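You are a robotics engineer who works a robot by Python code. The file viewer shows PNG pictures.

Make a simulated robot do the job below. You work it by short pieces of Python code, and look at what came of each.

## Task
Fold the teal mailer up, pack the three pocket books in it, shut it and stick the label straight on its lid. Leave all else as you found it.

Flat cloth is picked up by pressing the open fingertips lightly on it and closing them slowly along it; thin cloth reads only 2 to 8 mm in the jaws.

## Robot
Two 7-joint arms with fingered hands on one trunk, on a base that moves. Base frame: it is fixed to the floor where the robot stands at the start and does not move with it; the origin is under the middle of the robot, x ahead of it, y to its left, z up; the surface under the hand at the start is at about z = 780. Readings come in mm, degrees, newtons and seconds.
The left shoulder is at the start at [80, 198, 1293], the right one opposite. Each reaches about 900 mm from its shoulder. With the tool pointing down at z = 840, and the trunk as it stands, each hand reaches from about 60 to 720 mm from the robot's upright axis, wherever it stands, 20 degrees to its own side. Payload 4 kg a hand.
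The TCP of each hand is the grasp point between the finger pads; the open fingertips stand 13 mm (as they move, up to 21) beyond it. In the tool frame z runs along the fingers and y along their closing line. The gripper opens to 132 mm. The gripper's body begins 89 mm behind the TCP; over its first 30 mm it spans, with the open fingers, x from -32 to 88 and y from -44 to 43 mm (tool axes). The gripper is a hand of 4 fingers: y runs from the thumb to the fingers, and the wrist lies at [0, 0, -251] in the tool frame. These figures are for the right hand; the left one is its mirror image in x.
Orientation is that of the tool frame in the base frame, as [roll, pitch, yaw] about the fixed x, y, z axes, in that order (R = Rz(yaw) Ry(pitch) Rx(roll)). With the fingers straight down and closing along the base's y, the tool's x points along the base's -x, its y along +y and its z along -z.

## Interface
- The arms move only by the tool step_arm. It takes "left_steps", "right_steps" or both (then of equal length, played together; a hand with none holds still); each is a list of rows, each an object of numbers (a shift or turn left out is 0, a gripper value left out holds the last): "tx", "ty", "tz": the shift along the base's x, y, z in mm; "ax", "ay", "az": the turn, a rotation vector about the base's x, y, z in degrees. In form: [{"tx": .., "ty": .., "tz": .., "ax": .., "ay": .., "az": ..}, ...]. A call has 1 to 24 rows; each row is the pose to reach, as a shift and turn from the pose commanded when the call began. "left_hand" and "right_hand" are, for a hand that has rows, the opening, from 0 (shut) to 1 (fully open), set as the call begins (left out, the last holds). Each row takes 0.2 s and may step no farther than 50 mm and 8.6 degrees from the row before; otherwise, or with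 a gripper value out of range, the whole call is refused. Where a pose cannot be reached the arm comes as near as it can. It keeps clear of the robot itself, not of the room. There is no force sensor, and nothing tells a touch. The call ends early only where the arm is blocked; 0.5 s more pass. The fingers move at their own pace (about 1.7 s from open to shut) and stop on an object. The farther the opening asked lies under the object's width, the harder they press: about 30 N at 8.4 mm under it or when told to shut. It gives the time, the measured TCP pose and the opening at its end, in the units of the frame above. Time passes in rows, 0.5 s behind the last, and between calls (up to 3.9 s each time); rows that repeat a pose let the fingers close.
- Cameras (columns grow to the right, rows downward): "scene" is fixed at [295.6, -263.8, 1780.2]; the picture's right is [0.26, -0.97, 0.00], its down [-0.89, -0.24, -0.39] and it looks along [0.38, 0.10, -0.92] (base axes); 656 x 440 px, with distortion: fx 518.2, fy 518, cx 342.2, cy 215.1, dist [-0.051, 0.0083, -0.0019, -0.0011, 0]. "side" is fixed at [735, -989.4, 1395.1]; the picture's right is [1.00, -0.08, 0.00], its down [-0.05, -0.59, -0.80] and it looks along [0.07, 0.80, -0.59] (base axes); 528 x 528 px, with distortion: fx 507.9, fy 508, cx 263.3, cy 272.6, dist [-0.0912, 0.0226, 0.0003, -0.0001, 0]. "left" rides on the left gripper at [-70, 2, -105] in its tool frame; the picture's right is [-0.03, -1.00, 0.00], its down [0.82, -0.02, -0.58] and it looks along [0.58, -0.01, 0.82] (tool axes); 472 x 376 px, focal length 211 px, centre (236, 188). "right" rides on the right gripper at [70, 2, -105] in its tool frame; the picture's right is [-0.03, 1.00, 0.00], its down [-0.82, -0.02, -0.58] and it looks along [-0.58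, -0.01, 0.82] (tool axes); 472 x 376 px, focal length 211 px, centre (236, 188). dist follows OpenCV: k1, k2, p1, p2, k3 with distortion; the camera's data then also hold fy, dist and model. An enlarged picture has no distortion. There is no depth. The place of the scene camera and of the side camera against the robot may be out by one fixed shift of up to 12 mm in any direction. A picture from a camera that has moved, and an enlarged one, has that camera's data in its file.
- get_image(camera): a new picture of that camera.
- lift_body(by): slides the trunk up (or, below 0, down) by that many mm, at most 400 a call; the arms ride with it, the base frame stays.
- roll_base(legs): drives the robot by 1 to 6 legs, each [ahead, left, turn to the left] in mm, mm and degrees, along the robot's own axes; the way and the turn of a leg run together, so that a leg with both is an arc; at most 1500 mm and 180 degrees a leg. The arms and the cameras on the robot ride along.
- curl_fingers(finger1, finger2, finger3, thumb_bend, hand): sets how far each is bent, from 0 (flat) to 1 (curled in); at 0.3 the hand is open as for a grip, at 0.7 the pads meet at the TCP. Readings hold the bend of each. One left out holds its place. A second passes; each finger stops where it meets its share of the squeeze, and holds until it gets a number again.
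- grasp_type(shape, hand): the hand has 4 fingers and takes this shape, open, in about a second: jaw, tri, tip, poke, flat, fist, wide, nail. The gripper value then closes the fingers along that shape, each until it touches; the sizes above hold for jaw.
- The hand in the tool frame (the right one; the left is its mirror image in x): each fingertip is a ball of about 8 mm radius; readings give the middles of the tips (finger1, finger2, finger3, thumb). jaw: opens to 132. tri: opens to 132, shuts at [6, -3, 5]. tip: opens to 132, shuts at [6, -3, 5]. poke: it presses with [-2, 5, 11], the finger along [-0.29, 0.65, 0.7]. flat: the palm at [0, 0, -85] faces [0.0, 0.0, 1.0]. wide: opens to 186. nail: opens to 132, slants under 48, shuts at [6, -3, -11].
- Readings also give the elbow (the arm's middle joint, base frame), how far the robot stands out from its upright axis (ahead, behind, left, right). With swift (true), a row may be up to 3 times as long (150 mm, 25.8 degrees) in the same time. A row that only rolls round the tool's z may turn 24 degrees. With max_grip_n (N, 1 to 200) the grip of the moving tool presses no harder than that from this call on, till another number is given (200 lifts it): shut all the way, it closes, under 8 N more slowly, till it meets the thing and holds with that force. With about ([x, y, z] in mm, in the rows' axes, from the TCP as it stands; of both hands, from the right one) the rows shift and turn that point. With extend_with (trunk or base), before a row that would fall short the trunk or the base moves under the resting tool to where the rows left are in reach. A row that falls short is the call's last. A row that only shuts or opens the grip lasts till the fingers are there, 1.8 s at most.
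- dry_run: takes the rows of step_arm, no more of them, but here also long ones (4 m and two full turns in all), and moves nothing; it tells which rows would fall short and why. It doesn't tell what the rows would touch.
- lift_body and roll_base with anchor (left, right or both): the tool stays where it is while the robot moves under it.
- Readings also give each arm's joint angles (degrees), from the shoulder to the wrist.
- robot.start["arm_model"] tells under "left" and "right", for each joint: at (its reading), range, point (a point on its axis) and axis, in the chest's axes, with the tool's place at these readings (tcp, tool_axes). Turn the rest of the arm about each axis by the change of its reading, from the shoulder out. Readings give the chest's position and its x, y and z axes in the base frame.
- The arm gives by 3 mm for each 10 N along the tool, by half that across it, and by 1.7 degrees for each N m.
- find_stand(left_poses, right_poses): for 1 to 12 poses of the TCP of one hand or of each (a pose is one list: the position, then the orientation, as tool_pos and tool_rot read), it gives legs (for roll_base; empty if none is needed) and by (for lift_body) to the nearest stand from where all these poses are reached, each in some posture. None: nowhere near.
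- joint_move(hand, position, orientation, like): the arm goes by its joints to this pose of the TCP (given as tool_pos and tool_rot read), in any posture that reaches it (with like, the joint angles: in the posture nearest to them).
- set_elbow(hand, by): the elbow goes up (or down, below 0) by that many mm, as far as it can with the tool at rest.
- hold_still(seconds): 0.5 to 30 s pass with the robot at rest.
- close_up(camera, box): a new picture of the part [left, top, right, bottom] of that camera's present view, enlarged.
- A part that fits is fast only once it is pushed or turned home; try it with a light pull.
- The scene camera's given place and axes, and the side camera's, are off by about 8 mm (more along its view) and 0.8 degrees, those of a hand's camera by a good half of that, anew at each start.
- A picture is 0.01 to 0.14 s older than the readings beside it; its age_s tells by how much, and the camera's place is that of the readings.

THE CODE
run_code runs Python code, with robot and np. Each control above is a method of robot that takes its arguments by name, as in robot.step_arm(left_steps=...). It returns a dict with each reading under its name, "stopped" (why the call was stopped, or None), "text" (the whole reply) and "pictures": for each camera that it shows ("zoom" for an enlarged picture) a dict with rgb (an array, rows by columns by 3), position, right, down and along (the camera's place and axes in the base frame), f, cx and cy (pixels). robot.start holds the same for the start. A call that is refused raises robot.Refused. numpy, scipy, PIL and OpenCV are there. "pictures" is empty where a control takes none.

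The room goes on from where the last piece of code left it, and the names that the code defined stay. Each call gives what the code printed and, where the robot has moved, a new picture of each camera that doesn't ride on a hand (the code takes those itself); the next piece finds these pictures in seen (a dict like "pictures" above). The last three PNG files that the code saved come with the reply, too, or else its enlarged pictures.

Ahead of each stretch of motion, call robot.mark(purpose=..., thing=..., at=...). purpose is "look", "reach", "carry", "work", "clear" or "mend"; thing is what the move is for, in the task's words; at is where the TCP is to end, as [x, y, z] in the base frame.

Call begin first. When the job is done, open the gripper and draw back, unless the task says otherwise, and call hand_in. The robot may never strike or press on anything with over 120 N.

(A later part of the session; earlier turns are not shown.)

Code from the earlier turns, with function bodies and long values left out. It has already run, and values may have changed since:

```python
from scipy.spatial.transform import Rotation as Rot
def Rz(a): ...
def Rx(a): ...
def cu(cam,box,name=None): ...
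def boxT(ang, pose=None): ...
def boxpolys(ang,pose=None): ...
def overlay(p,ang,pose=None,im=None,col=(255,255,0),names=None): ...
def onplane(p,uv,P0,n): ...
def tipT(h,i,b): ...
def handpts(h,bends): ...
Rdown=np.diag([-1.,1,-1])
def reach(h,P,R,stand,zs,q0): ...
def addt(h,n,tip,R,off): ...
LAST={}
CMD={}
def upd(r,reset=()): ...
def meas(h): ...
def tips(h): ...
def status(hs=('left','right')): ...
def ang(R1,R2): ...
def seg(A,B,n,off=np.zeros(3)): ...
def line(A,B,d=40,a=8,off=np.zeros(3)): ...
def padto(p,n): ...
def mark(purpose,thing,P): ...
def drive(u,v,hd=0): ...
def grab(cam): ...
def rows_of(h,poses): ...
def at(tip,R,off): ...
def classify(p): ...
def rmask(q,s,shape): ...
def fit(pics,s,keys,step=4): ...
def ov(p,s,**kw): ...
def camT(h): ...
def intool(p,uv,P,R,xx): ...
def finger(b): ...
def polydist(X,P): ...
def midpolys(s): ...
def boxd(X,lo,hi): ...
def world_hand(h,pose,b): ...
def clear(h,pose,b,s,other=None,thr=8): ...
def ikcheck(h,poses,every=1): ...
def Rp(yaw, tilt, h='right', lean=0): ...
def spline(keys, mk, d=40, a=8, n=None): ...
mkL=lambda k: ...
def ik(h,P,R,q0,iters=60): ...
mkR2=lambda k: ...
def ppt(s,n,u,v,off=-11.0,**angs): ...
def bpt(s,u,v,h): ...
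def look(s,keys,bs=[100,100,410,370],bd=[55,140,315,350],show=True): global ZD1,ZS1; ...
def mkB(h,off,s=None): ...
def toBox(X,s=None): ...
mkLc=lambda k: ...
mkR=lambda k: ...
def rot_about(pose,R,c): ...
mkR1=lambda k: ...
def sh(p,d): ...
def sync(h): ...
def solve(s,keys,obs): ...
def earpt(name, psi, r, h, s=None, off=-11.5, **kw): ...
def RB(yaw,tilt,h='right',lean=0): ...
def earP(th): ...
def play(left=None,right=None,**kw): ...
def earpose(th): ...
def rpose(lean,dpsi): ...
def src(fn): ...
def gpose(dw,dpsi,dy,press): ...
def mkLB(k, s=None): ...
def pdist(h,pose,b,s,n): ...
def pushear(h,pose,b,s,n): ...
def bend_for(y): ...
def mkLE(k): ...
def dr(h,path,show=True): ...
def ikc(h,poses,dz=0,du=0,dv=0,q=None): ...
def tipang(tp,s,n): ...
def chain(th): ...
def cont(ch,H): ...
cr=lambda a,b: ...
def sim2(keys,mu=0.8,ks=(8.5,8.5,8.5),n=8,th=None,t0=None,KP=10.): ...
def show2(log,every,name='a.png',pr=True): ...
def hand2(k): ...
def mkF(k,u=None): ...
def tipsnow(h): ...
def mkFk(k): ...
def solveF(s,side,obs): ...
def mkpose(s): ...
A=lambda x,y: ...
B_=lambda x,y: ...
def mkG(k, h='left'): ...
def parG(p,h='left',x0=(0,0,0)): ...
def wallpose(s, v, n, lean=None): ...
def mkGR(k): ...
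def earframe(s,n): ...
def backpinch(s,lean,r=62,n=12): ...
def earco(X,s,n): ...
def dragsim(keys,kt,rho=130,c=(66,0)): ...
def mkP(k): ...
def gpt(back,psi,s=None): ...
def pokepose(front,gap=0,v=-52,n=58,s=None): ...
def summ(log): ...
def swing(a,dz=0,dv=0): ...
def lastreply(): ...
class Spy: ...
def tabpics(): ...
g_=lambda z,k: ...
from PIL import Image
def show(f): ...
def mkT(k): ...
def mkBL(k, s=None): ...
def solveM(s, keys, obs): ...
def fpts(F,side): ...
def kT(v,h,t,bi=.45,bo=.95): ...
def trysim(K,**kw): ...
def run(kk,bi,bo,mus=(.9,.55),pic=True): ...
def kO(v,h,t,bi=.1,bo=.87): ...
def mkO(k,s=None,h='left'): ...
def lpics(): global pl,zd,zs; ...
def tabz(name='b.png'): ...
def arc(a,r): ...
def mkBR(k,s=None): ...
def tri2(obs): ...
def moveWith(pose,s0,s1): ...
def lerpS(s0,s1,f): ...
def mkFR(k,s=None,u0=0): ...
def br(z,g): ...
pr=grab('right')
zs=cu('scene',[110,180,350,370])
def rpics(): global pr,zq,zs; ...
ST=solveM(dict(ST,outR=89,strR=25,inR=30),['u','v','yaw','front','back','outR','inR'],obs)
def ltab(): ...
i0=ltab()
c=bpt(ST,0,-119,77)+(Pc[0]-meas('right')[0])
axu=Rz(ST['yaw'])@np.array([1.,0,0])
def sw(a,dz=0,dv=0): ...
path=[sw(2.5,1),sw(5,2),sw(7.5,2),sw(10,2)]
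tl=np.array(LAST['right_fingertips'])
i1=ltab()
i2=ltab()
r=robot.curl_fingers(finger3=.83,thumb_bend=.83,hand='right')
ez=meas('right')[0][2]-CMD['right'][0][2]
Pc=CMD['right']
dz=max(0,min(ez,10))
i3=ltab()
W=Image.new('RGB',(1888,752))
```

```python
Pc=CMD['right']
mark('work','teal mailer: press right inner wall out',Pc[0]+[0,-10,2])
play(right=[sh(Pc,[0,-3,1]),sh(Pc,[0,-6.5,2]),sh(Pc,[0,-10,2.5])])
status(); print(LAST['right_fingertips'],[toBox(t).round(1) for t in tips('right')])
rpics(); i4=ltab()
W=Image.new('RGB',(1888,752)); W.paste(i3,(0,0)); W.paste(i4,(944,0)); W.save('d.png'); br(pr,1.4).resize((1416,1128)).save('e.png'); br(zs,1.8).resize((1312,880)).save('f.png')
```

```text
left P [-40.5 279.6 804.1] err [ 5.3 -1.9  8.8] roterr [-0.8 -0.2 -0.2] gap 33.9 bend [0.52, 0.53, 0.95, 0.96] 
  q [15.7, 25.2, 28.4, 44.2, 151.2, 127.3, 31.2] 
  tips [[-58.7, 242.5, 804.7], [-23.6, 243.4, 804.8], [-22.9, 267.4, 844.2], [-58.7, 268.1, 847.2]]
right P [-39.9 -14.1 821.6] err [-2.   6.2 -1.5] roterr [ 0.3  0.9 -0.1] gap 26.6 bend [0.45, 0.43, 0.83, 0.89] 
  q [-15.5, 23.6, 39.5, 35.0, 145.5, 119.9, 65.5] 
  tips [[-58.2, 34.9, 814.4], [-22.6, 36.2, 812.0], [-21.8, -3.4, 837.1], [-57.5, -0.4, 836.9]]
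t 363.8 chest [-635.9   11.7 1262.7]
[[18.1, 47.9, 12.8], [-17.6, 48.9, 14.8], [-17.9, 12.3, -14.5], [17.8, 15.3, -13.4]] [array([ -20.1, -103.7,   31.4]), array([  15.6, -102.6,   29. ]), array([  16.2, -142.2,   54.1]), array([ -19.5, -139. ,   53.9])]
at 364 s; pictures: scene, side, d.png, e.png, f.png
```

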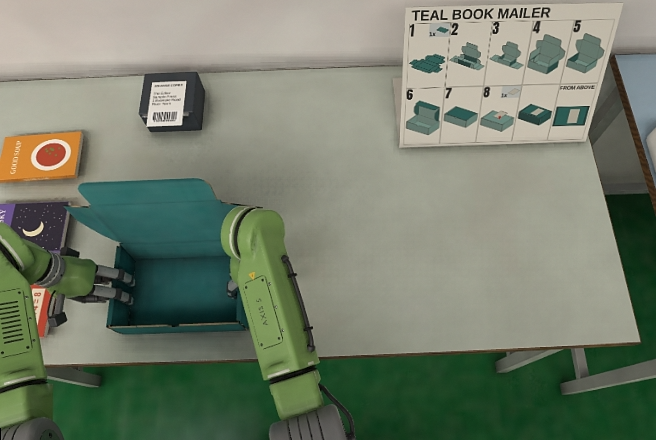

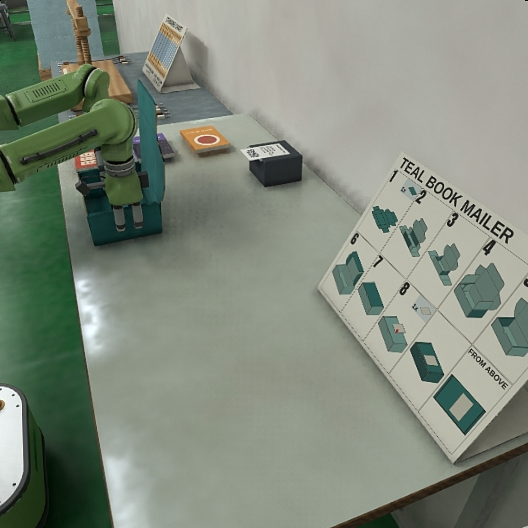

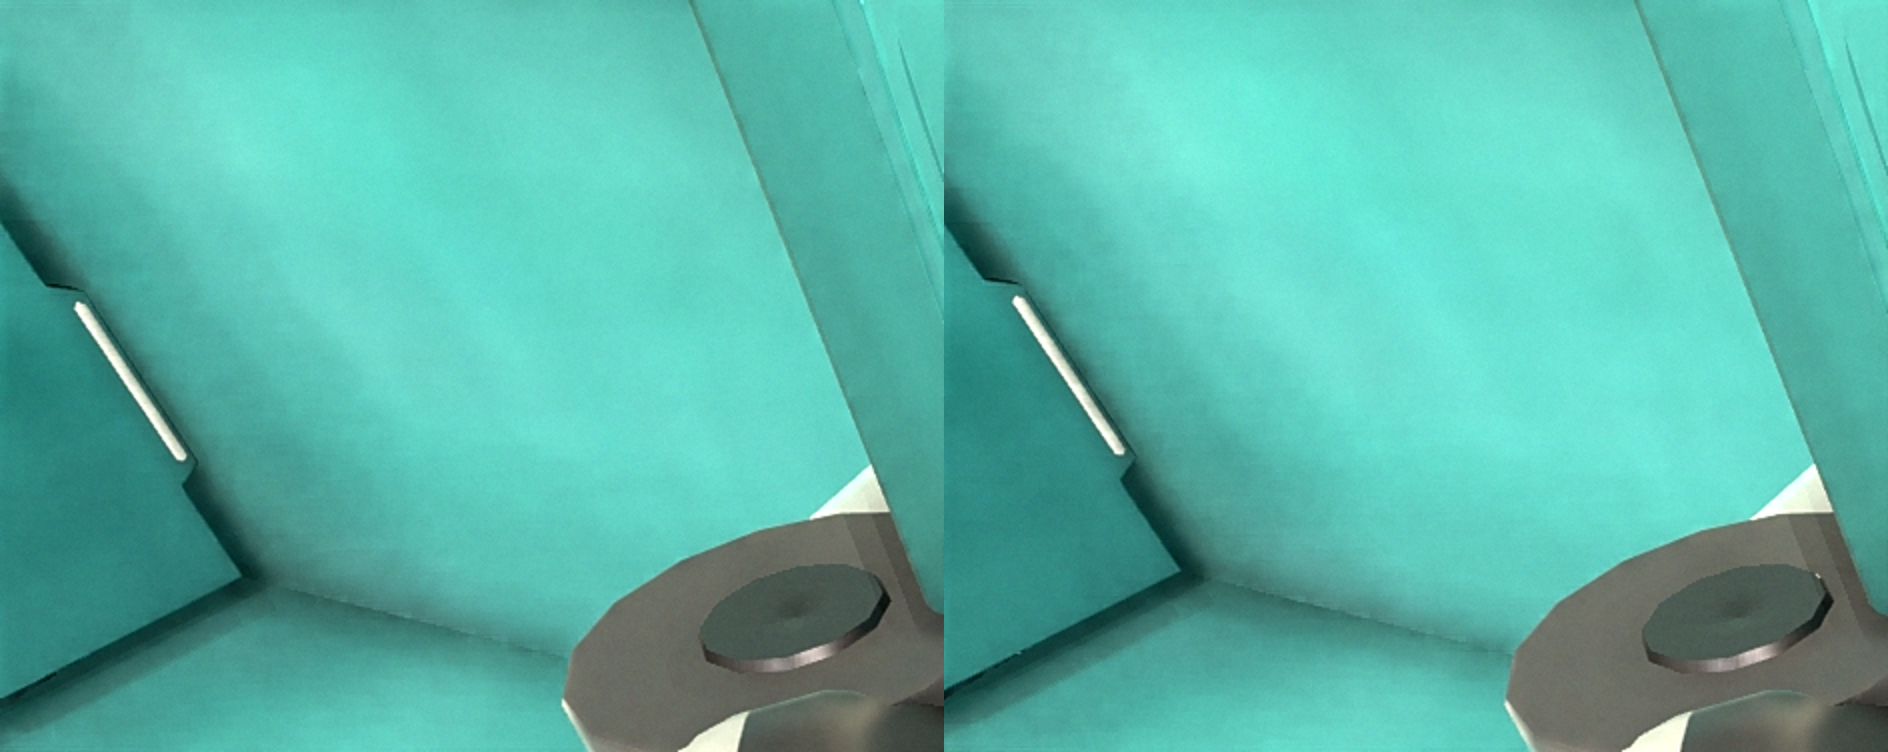

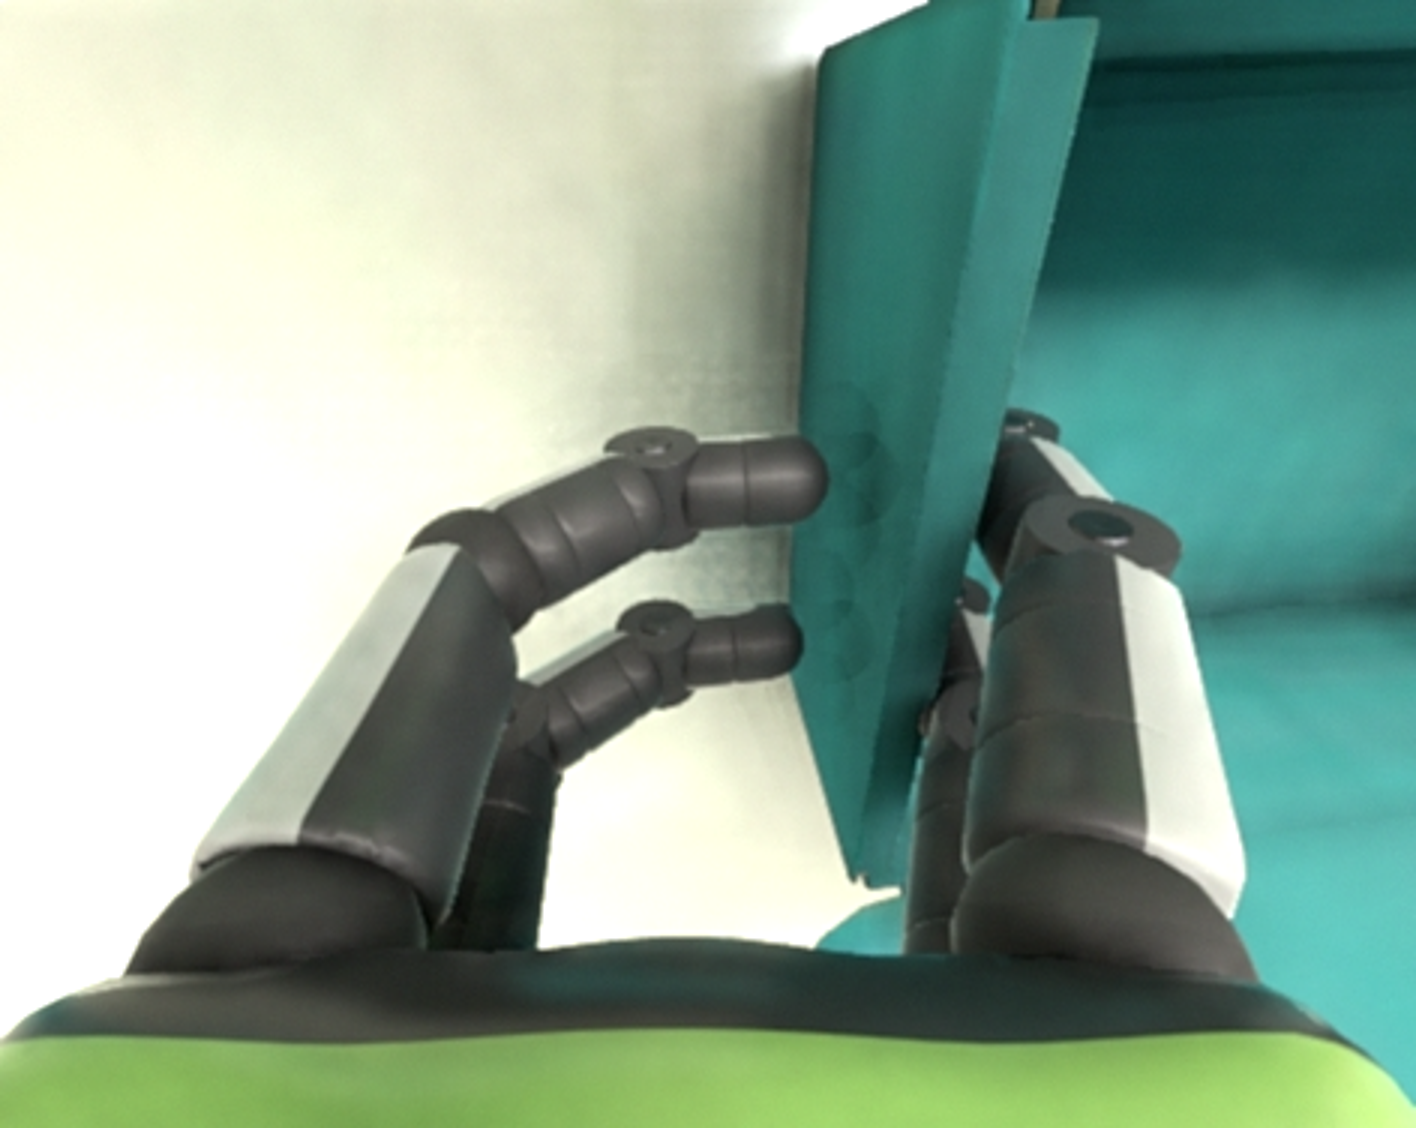

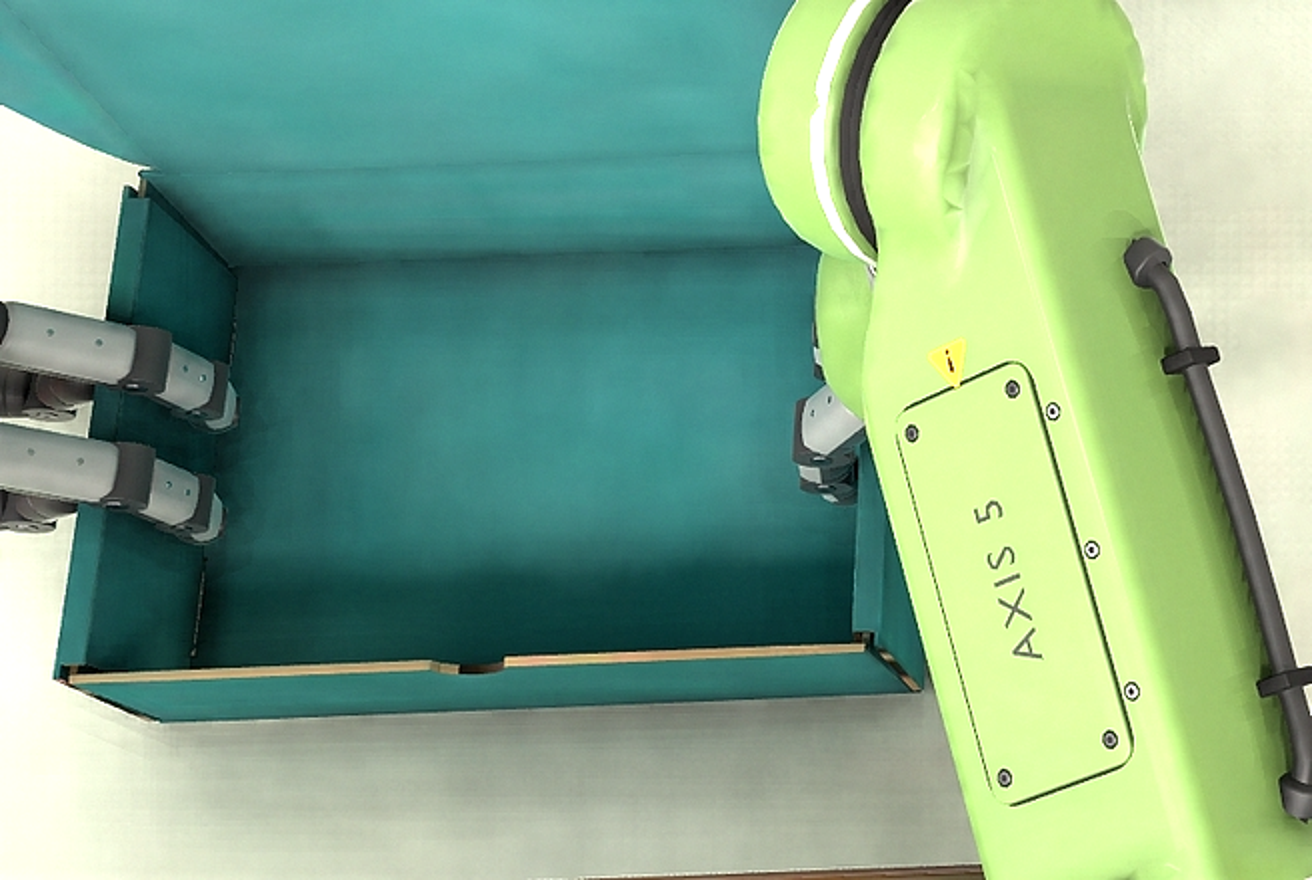

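```python
ST['v']-=1.0
oT=np.array([0,43,12.5])
def mkTR(k): return at(bpt(ST,k[3],-k[0],k[1]),Rz(ST['yaw'])@Rx(k[2])@Rdown,oT)
Pc=CMD['right']; kc=toBox(Pc[0]+Pc[1]@oT); tc=parG(Pc,'right')[4]; print(kc.round(1),tc)
keys=[(-kc[1],kc[2],tc,kc[0]),(104.5,28,4,0),(103.5,17,-2,0),(104,10.5,-5,0),(110,11.5,-5,0),(117,13.5,-5,1)]
path=[mkTR(k) for k in keys[1:]]
path=seg(Pc,path[0],2)+seg(path[0],path[1],2)+seg(path[1],path[2],2)+seg(path[2],path[3],2)+seg(path[3],path[4],2)
print([toBox(p[0]+p[1]@np.array([0,13,-13.])).round(1) for p in path[1::2]])
play(right=path)
status(('right',)); print(LAST['right_fingertips'],[toBox(t).round(1) for t in tips('right')])
i5=ltab()
r=robot.hold_still(seconds=3); upd(r)
status(); print(LAST['right_fingertips'],[toBox(t).round(1) for t in tips('right')])
rpics(); i6=ltab()
W=Image.new('RGB',(1888,752)); W.paste(i5,(0,0)); W.paste(i6,(944,0)); W.save('d.png'); br(pr,1.4).resize((1416,1128)).save('e.png'); br(zs,1.8).resize((1312,880)).save('f.png')
```

```text
[  -0.  -113.9   32.2] 6.000000014545882
[array([  -0. , -136.2,   51.3]), array([   0. , -132.6,   43.5]), array([  -0. , -131.7,   38.5]), array([  -0. , -137.7,   39.5]), array([   1. , -144.7,   41.5])]
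right P [-37.5 -15.6 815.1] err [-0.6  5.5  2.4] roterr [ 1.4  0.4 -0.3] gap 31.7 bend [0.43, 0.42, 0.83, 0.85] 
  q [-19.8, 28.0, 36.3, 30.9, 136.3, 119.1, 69.1] 
  tips [[-56.4, 35.0, 800.3], [-19.8, 35.7, 799.1], [-19.5, -2.4, 828.7], [-55.3, 1.4, 832.2]]
t 366.3 chest [-636.3   11.7 1262.7]
[[18.8, 51.4, 11.7], [-17.8, 52.2, 12.6], [-17.9, 12.3, -14.5], [17.9, 15.9, -18.0]] [array([ -18.2, -102.6,   17.3]), array([  18.4, -102.1,   16.1]), array([  18.5, -140.2,   45.7]), array([ -17.3, -136.2,   49.2])]
left P [-40.7 279.9 803.6] err [ 5.2 -1.6  8.3] roterr [-0.8 -0.2 -0.2] gap 33.9 bend [0.52, 0.53, 0.95, 0.96] 
  q [15.7, 25.3, 28.2, 44.1, 151.3, 127.2, 31.3] 
  tips [[-58.8, 242.8, 804.2], [-23.7, 243.8, 804.3], [-23.0, 267.8, 843.7], [-58.8, 268.5, 846.7]]
right P [-37.6 -16.  815.1] err [-0.8  5.1  2.4] roterr [ 1.3  0.3 -0.3] gap 30.3 bend [0.43, 0.42, 0.83, 0.88] 
  q [-19.8, 28.0, 36.3, 30.9, 136.2, 119.1, 69.1] 
  tips [[-56.5, 34.6, 800.2], [-19.9, 35.3, 799.1], [-19.7, -2.8, 828.7], [-55.1, -0.2, 831.3]]
t 369.3 chest [-636.4   11.7 1262.8]
[[18.8, 51.4, 11.7], [-17.8, 52.2, 12.6], [-17.9, 12.3, -14.5], [17.6, 14.7, -17.1]] [array([ -18.3, -103. ,   17.2]), array([  18.3, -102.5,   16.1]), array([  18.3, -140.6,   45.7]), array([ -17.2, -137.8,   48.3])]
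at 369 s; pictures: scene, side, d.png, e.png, f.png
```

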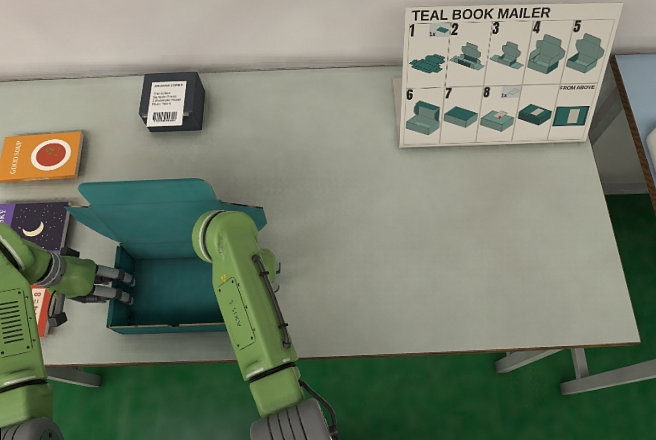

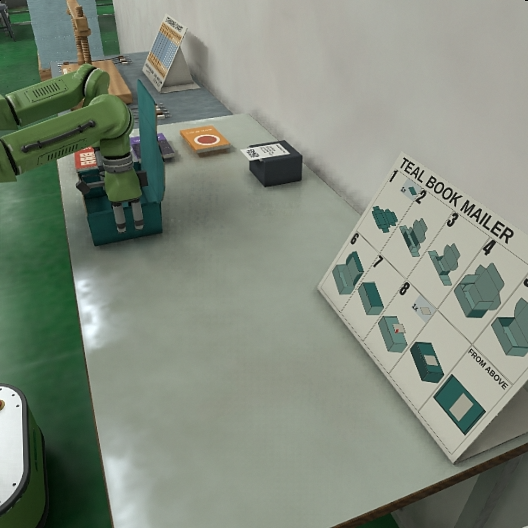

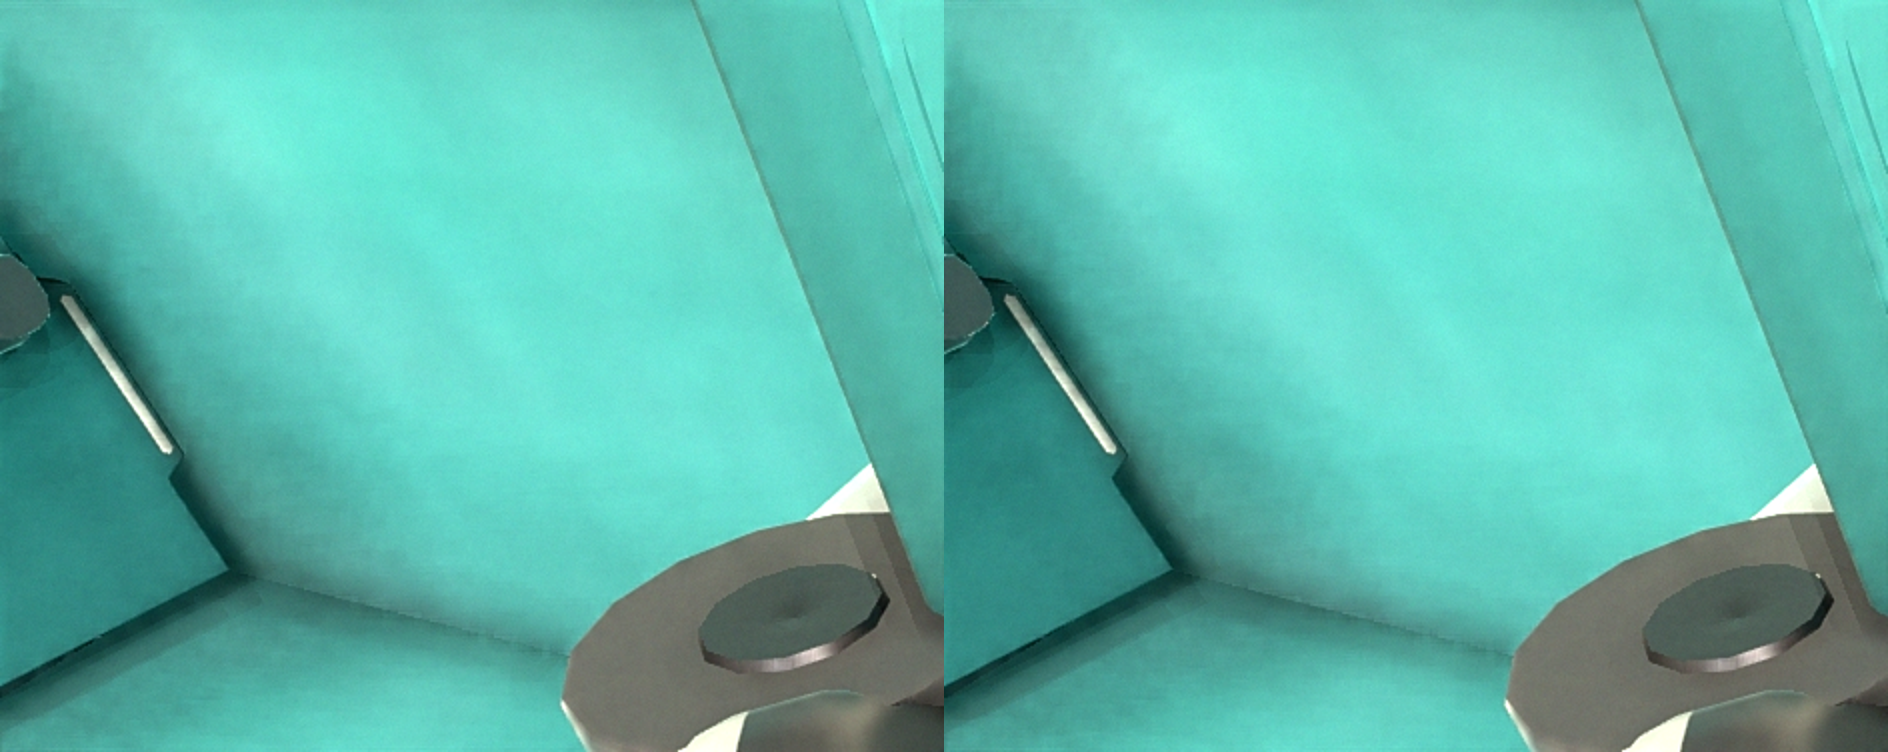

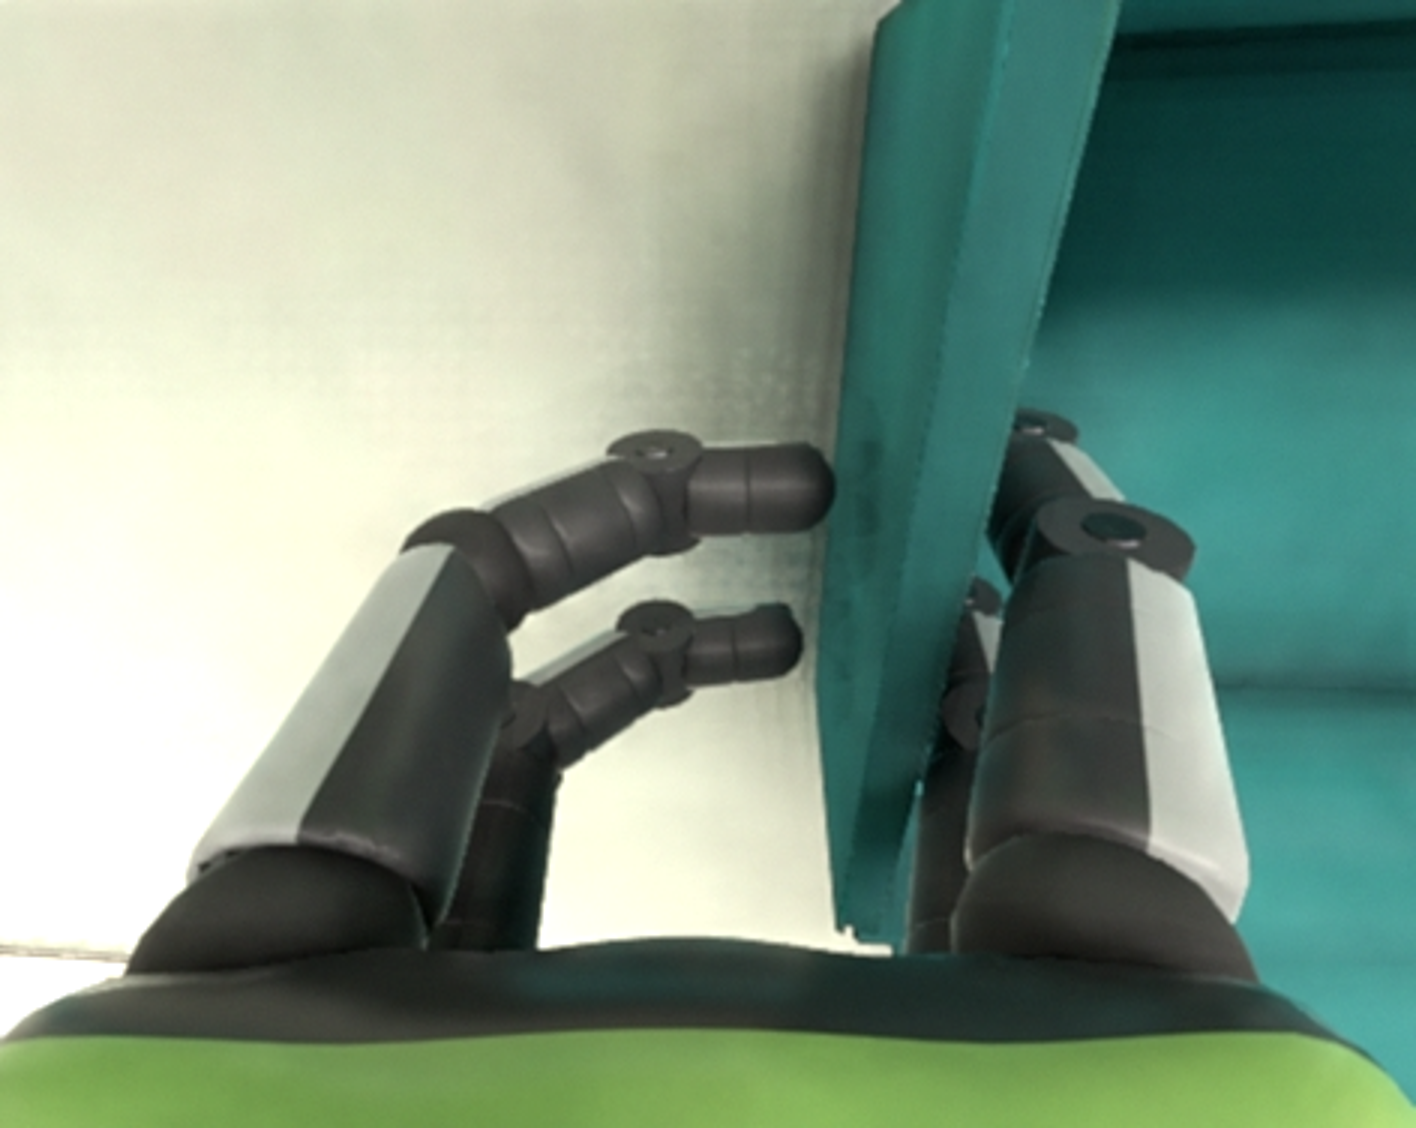

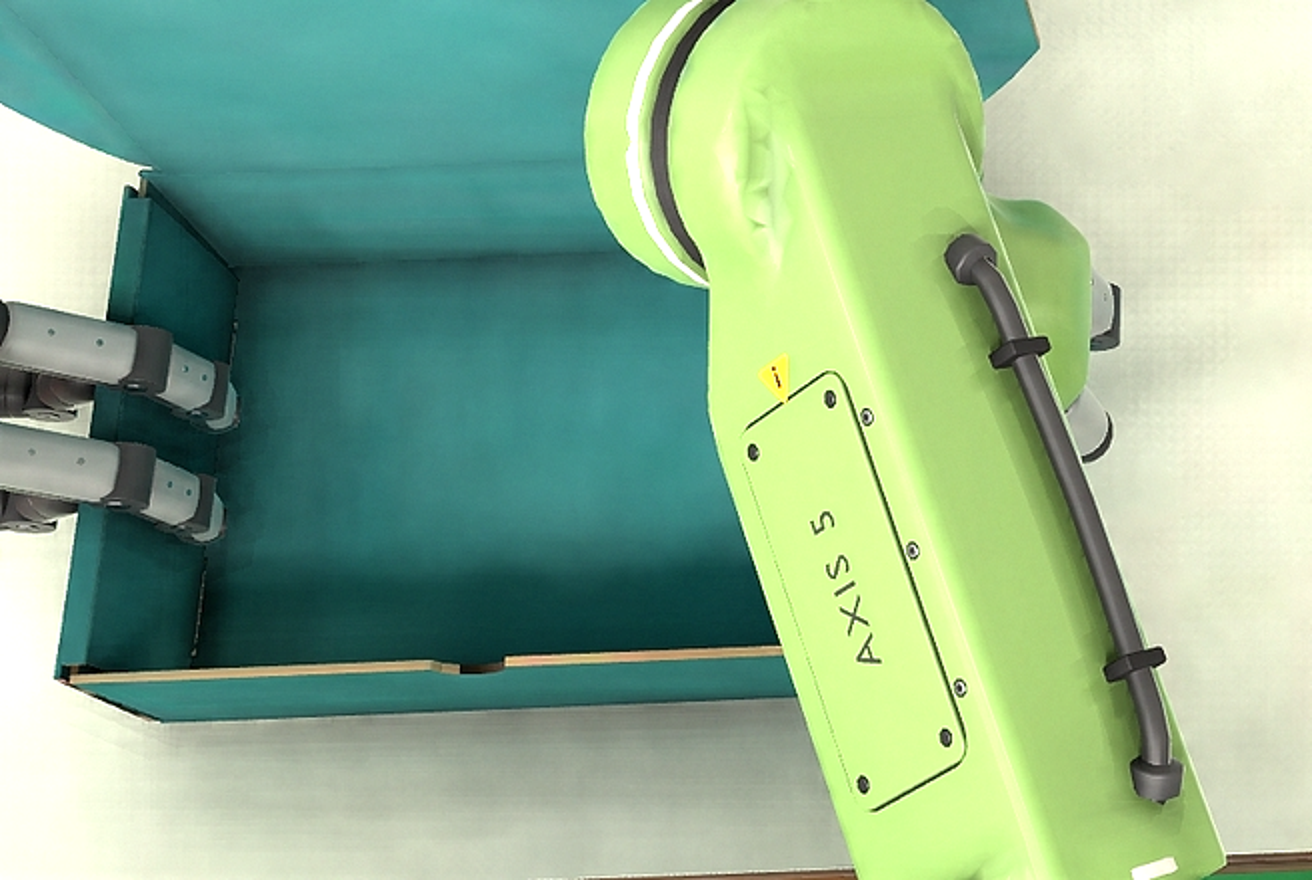

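```python
status()
for n in ['ltab','rpics','lpics','mkTR','play','status','tips','meas','sync','finger']:
    print('-----',n)
    try: show(globals()[n])
    except Exception as e: print(e)
ltab()
```

```text
left P [-40.7 279.9 803.6] err [ 5.2 -1.6  8.3] roterr [-0.8 -0.2 -0.2] gap 33.9 bend [0.52, 0.53, 0.95, 0.96] 
  q [15.7, 25.3, 28.2, 44.1, 151.3, 127.2, 31.3] 
  tips [[-58.8, 242.8, 804.2], [-23.7, 243.8, 804.3], [-23.0, 267.8, 843.7], [-58.8, 268.5, 846.7]]
right P [-37.6 -16.  815.1] err [-0.8  5.1  2.4] roterr [ 1.3  0.3 -0.3] gap 30.3 bend [0.43, 0.42, 0.83, 0.88] 
  q [-19.8, 28.0, 36.3, 30.9, 136.2, 119.1, 69.1] 
  tips [[-56.5, 34.6, 800.2], [-19.9, 35.3, 799.1], [-19.7, -2.8, 828.7], [-55.1, -0.2, 831.3]]
t 369.3 chest [-636.4   11.7 1262.8]
----- ltab
RESUME cu + NULL 'left' BUILD_LIST (0, 120, 70, 215 LIST_EXTEND CALL z br + NULL z 2.5 CALL resize + NULL|self (944, 752 CALL RETURN_VALUE
----- rpics
RESUME grab + NULL 'right' CALL pr cu + NULL 'side' BUILD_LIST (60, 150, 200, 290 LIST_EXTEND CALL zq cu + NULL 'scene' BUILD_LIST (100, 215, 310, 360 LIST_EXTEND CALL zs br + NULL pr 1.4 CALL resize + NULL|self (1416, 1128 CALL save + NULL|self 'a.png' CALL POP_TOP br + NULL zq 1.8 CALL resize + NULL|self (1056, 1056 CALL save + NULL|self 'b.png' CALL POP_TOP br + NULL zs 1.8 CALL resize + NULL|self (1312, 880 CALL save + NULL|self 'c.png' CALL POP_TOP None
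----- lpics
RESUME cu + NULL 'scene' BUILD_LIST (195, 270, 315, 370 LIST_EXTEND CALL zs Image fromarray + NULL|self np clip + NULL|self zs 'rgb' BINARY_SUBSCR 2.2 * 0 255 CALL astype + NULL|self 'uint8' CALL CALL resize + NULL|self (1312, 880 CALL save + NULL|self 'a.png' CALL POP_TOP cu + NULL 'side' BUILD_LIST (50, 180, 150, 280 LIST_EXTEND CALL zd Image fromarray + NULL|self np clip + NULL|self zd 'rgb' BINARY_SUBSCR 2.2 * 0 255 CALL astype + NULL|self 'uint8' CALL CALL resize + NULL|self (1056, 1056 CALL save + NULL|self 'b.png' CALL POP_TOP grab + NULL 'left' CALL pl Image fromarray + NULL|self np clip + NULL|self pl 'rgb' BINARY_SUBSCR 1.6 * 0 255 CALL astype + NULL|self 'uint8' CALL CALL resize + NULL|self (1416, 1128 CALL save + NULL|self 'c.png' CALL POP_TOP None
----- mkTR
RESUME at + NULL bpt + NULL ST k 3 BINARY_SUBSCR k 0 BINARY_SUBSCR UNARY_NEGATIVE k 1 BINARY_SUBSCR CALL Rz + NULL ST 'yaw' BINARY_SUBSCR CALL Rx + NULL k 2 BINARY_SUBSCR CALL @ Rdown @ oT CALL RETURN_VALUE
----- play
i RESUME 'left' left BUILD_TUPLE 'right' right BUILD_TUPLE BUILD_TUPLE GET_ITER h p SWAP BUILD_MAP SWAP GET_ITER to L5 UNPACK_SEQUENCE h, p p TO_BOOL to L4 to L2 h list + NULL p CALL MAP_ADD to L2 END_FOR POP_TOP ps h p max + NULL <code object <genexpr> at 0x7fdec20ad430, file "code73", line 5> MAKE_FUNCTION ps values + NULL|self CALL GET_ITER CALL CALL n, ps items + NULL|self CALL GET_ITER h p SWAP BUILD_MAP SWAP GET_ITER to L9 UNPACK_SEQUENCE h, p h CMD h BINARY_SUBSCR BUILD_LIST padto + NULL p, n CALL + MAP_ADD to L8 END_FOR POP_TOP ps h p ps GET_ITER h SWAP BUILD_MAP SWAP GET_ITER to L13 h, h BUILD_LIST MAP_ADD to L12 END_FOR POP_TOP out h range + NULL n CALL GET_ITER to L18 i max + NULL i BUILD_TUPLE <code object <genexpr> at 0x7fdec2379e30, file "code73", line 7> MAKE_FUNCTION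 closure ps values + NULL|self CALL GET_ITER CALL CALL m ps items + NULL|self CALL GET_ITER to L17 UNPACK_SEQUENCE h, p out, h COPY COPY BINARY_SUBSCR seg + NULL p i BINARY_SUBSCR p i 1 + BINARY_SUBSCR m CALL += SWAP SWAP STORE_SUBSCR to L16 END_FOR POP_TOP to L15 END_FOR POP_TOP _play + NULL ( BUILD_MAP out DICT_MERGE kw DICT_MERGE CALL_FUNCTION_EX RETURN_VALUE SWAP POP_TOP SWAP p h RERAISE SWAP POP_TOP SWAP p h RERAISE SWAP POP_TOP SWAP h RERAISE ExceptionTable: [3] [3] [3] [2] 5>: RETURN_GENERATOR POP_TOP RESUME .0 GET_ITER to L3 p len + NULL p CALL YIELD_VALUE RESUME POP_TOP to L2 END_FOR POP_TOP None INTRINSIC_STOPITERATION_ERROR RERAISE ExceptionTable: lasti 7>: COPY_FREE_VARS RETURN_GENERATOR POP_TOP RESUME .0 GET_ITER to L3 p int + NULL np ceil + NULL|self max + NULL np linalg norm + NULL|self p i BINARY_SUBSCR 0 BINARY_SUBSCR p i 1 + BINARY_SUBSCR 0 BINARY_SUBSCR - CALL 48 / ang + NULL p i BINARY_SUBSCR 1 BINARY_SUBSCR p i 1 + BINARY_SUBSCR 1 BINARY_SUBSCR CALL 8.3 / 1e-06 CALL CALL CALL YIELD_VALUE RESUME POP_TOP to L2 END_FOR POP_TOP None INTRINSIC_STOPITERATION_ERROR RERAISE ExceptionTable: lasti
----- status
RESUME hs GET_ITER to L2 h meas + NULL h CALL UNPACK_SEQUENCE P, R CMD h BINARY_SUBSCR UNPACK_SEQUENCE Pc, Rc print + NULL h 'P' P round + NULL|self 1 CALL 'err' P, Pc - round + NULL|self 1 CALL 'roterr' np degrees + NULL|self Rot from_matrix + NULL|self R, Rc T @ CALL as_rotvec + NULL|self CALL CALL round + NULL|self 1 CALL 'gap' LAST h '_finger_gap' + BINARY_SUBSCR 'bend' LAST h '_bend' + BINARY_SUBSCR '\n  q' LAST h '_joint angles' + BINARY_SUBSCR '\n  tips' tips + NULL h CALL round + NULL|self 1 CALL tolist + NULL|self CALL CALL POP_TOP to L1 END_FOR POP_TOP print + NULL 't' LAST 'time_s' BINARY_SUBSCR 'chest' toB + NULL LAST 'chest position' BINARY_SUBSCR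 CALL round + NULL|self 1 CALL CALL POP_TOP None
----- tips
RESUME meas + NULL h CALL UNPACK_SEQUENCE P, R P np array + NULL|self LAST h '_fingertips' + BINARY_SUBSCR CALL R T @ + RETURN_VALUE
----- meas
RESUME toB + NULL LAST h '_tool_pos' + BINARY_SUBSCR CALL Rz + NULL TH CALL T Rtool + NULL LAST h '_tool_rot' + BINARY_SUBSCR CALL @ BUILD_TUPLE RETURN_VALUE
----- sync
RESUME BUILD_LIST acc (0, 0.25, 0.5, 0.75 GET_ITER to L2 d robot dry_run PUSH_NULL ( BUILD_MAP h '_steps' + dict + NULL d, d d ('tx', 'ty', 'tz' CALL_KW BUILD_LIST BUILD_MAP DICT_MERGE CALL_FUNCTION_EX r re search PUSH_NULL h ' fingertips at the last pose.*?: (\\[\\[.*?\\]\\])' + r 'text' BINARY_SUBSCR CALL m, acc append + NULL|self np array + NULL|self ast literal_eval PUSH_NULL m group + NULL|self 1 CALL CALL CALL d - CALL POP_TOP to L1 END_FOR POP_TOP toB + NULL np mean + NULL|self acc 0 CALL CALL W np array + NULL|self LAST h '_fingertips' + BINARY_SUBSCR CALL Tl Rot align_vectors + NULL|self W, W mean + NULL|self 0 CALL - Tl, Tl mean + NULL|self 0 CALL - CALL 0 BINARY_SUBSCR as_matrix + NULL|self CALL R, W mean + NULL|self 0 CALL R, Tl mean + NULL|self 0 CALL @ - R BUILD_TUPLE RETURN_VALUE
----- finger
RESUME np array + NULL|self range + NULL 4 CALL GET_ITER j k SWAP BUILD_LIST SWAP GET_ITER to L7 j range + NULL 2 CALL GET_ITER k SWAP BUILD_LIST SWAP GET_ITER to L5 k np interp + NULL|self b _B _J None None BUILD_SLICE j, k BUILD_TUPLE BINARY_SUBSCR CALL LIST_APPEND to L4 END_FOR POP_TOP SWAP k LIST_APPEND to L2 END_FOR POP_TOP SWAP k j CALL RETURN_VALUE SWAP POP_TOP SWAP k RERAISE SWAP POP_TOP SWAP k j RERAISE ExceptionTable: [5] [8] [5] [5]
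at 369 s; pictures: 827_zoom.png
```

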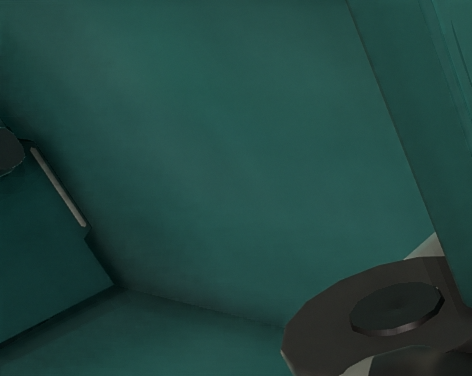

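```python
rpics()
```

```text
at 369 s; pictures: a.png, b.png, c.png
```

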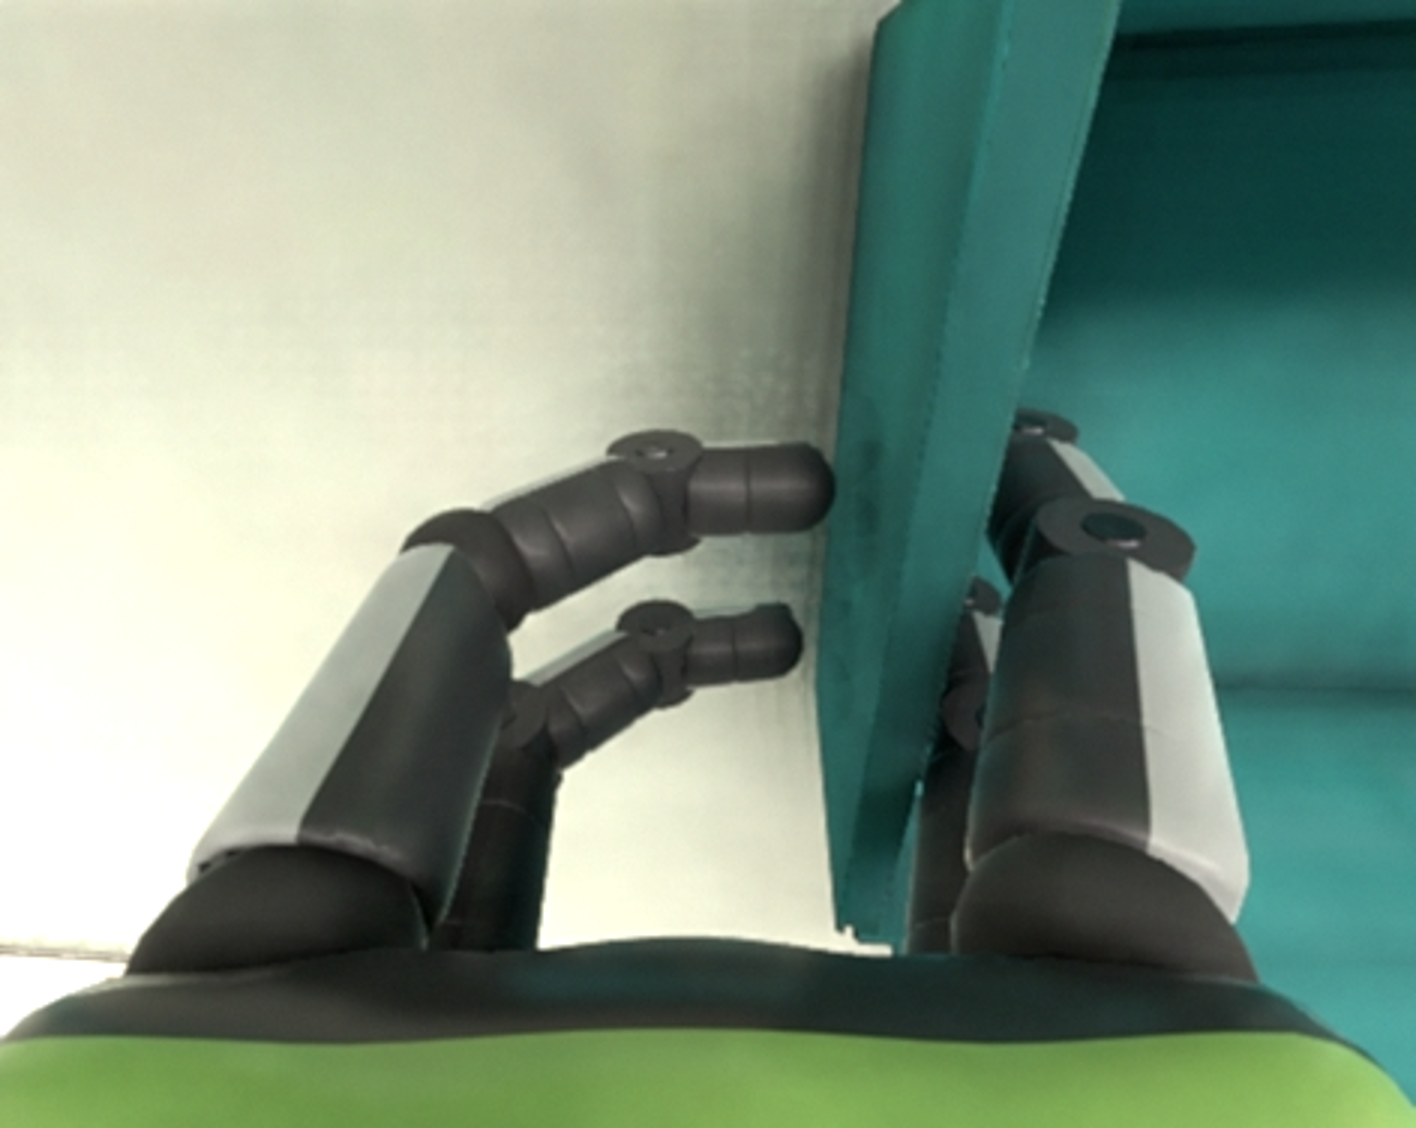

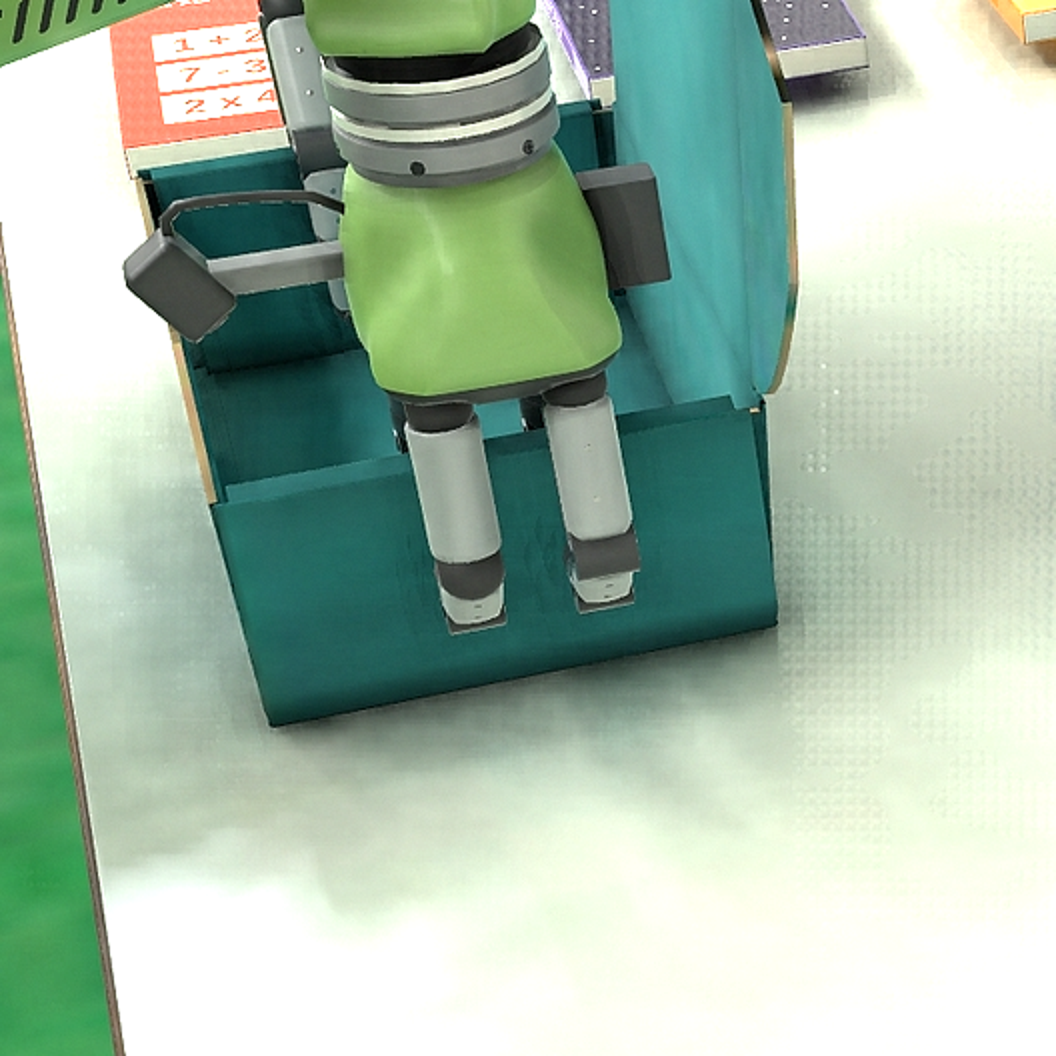

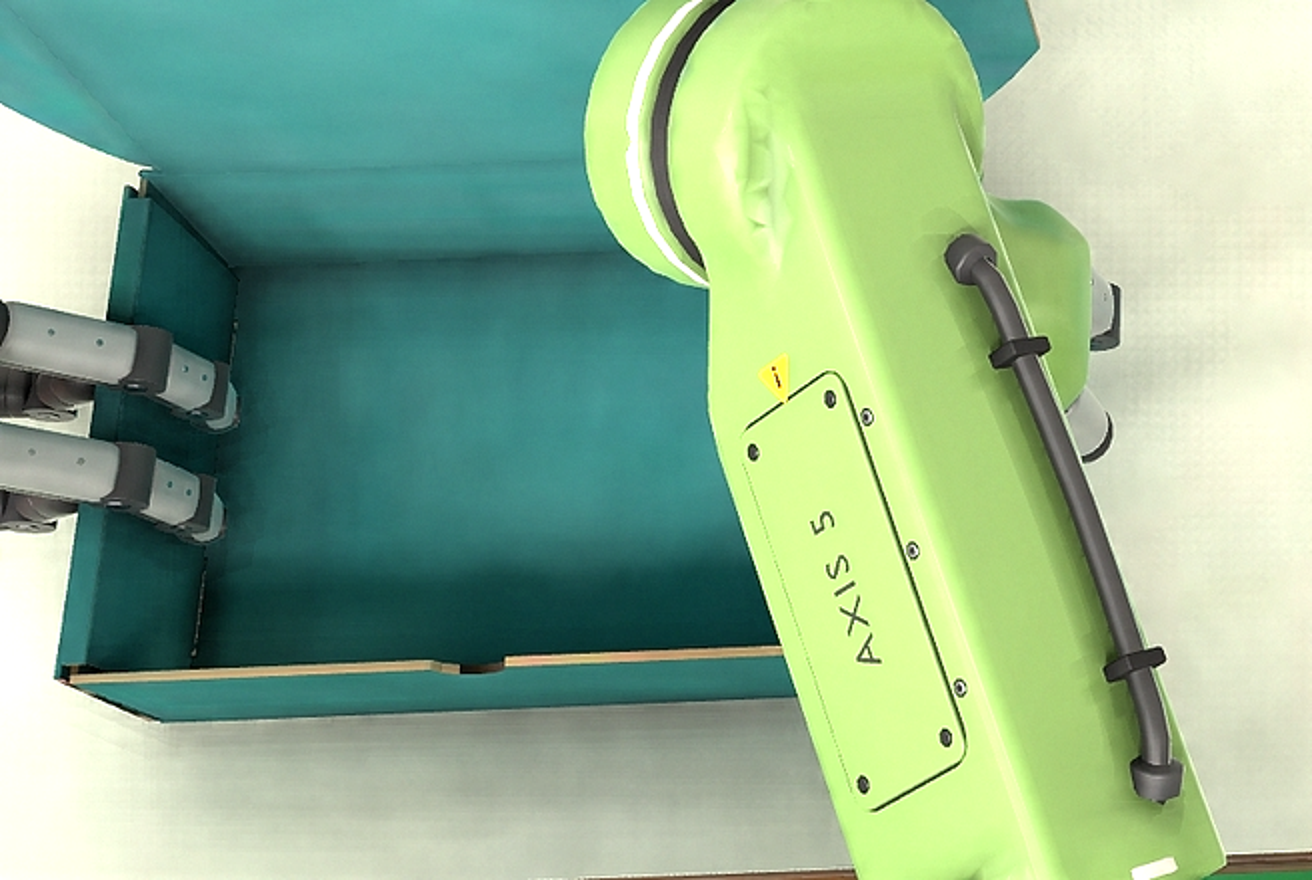

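```python
P,R=CMD['right']
tgt=(P+np.array([0,-1.5,4.0]),R)
mark('work','right inner wall of the mailer',tgt[0])
play(right=[(P+np.array([0,-0.5,2.0]),R),tgt,tgt,tgt])
status()
print([np.round(toBox(ST,t),1).tolist() for t in tips('right')])
ltab().save('a.png')
```

```text
left P [-40.7 279.7 803.6] err [ 5.1 -1.8  8.3] roterr [-0.8 -0.2 -0.2] gap 33.9 bend [0.52, 0.53, 0.95, 0.96] 
  q [15.7, 25.1, 28.4, 44.2, 151.2, 127.4, 31.1] 
  tips [[-58.8, 242.6, 804.2], [-23.8, 243.6, 804.3], [-23.1, 267.6, 843.7], [-58.9, 268.3, 846.7]]
right P [-37.4 -17.9 816.3] err [-0.5  4.6 -0.4] roterr [ 0.8  0.4 -0.4] gap 30.3 bend [0.43, 0.42, 0.83, 0.85] 
  q [-19.9, 27.8, 36.8, 30.7, 135.4, 119.9, 68.7] 
  tips [[-56.2, 32.5, 801.0], [-19.6, 33.2, 799.8], [-19.4, -4.6, 829.7], [-54.9, -2.0, 832.4]]
t 370.1 chest [-635.9   11.7 1262.7]
Traceback (most recent call last):
  File "code220", line 6, in <module>
    print([np.round(toBox(ST,t),1).tolist() for t in tips('right')])
                    ~~~~~^^^^^^
  File "code42", line 9, in toBox
    R,t=mkpose(ST if s is None else s); return (np.asarray(X)-t)@R
        ~~~~~~^^^^^^^^^^^^^^^^^^^^^^^^
  File "code124", line 4, in mkpose
    R,t=_mkpose(s)
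        ~~~~~~~^^^
  File "code52", line 3, in mkpose
    R=Rz(s.get('yaw',0)); t=np.array([s.get('u',0),s.get('v',0),ZB+s.get('dz',0)])
         ^^^^^
AttributeError: 'numpy.ndarray' object has no attribute 'get'
at 370 s; pictures: scene, side
```

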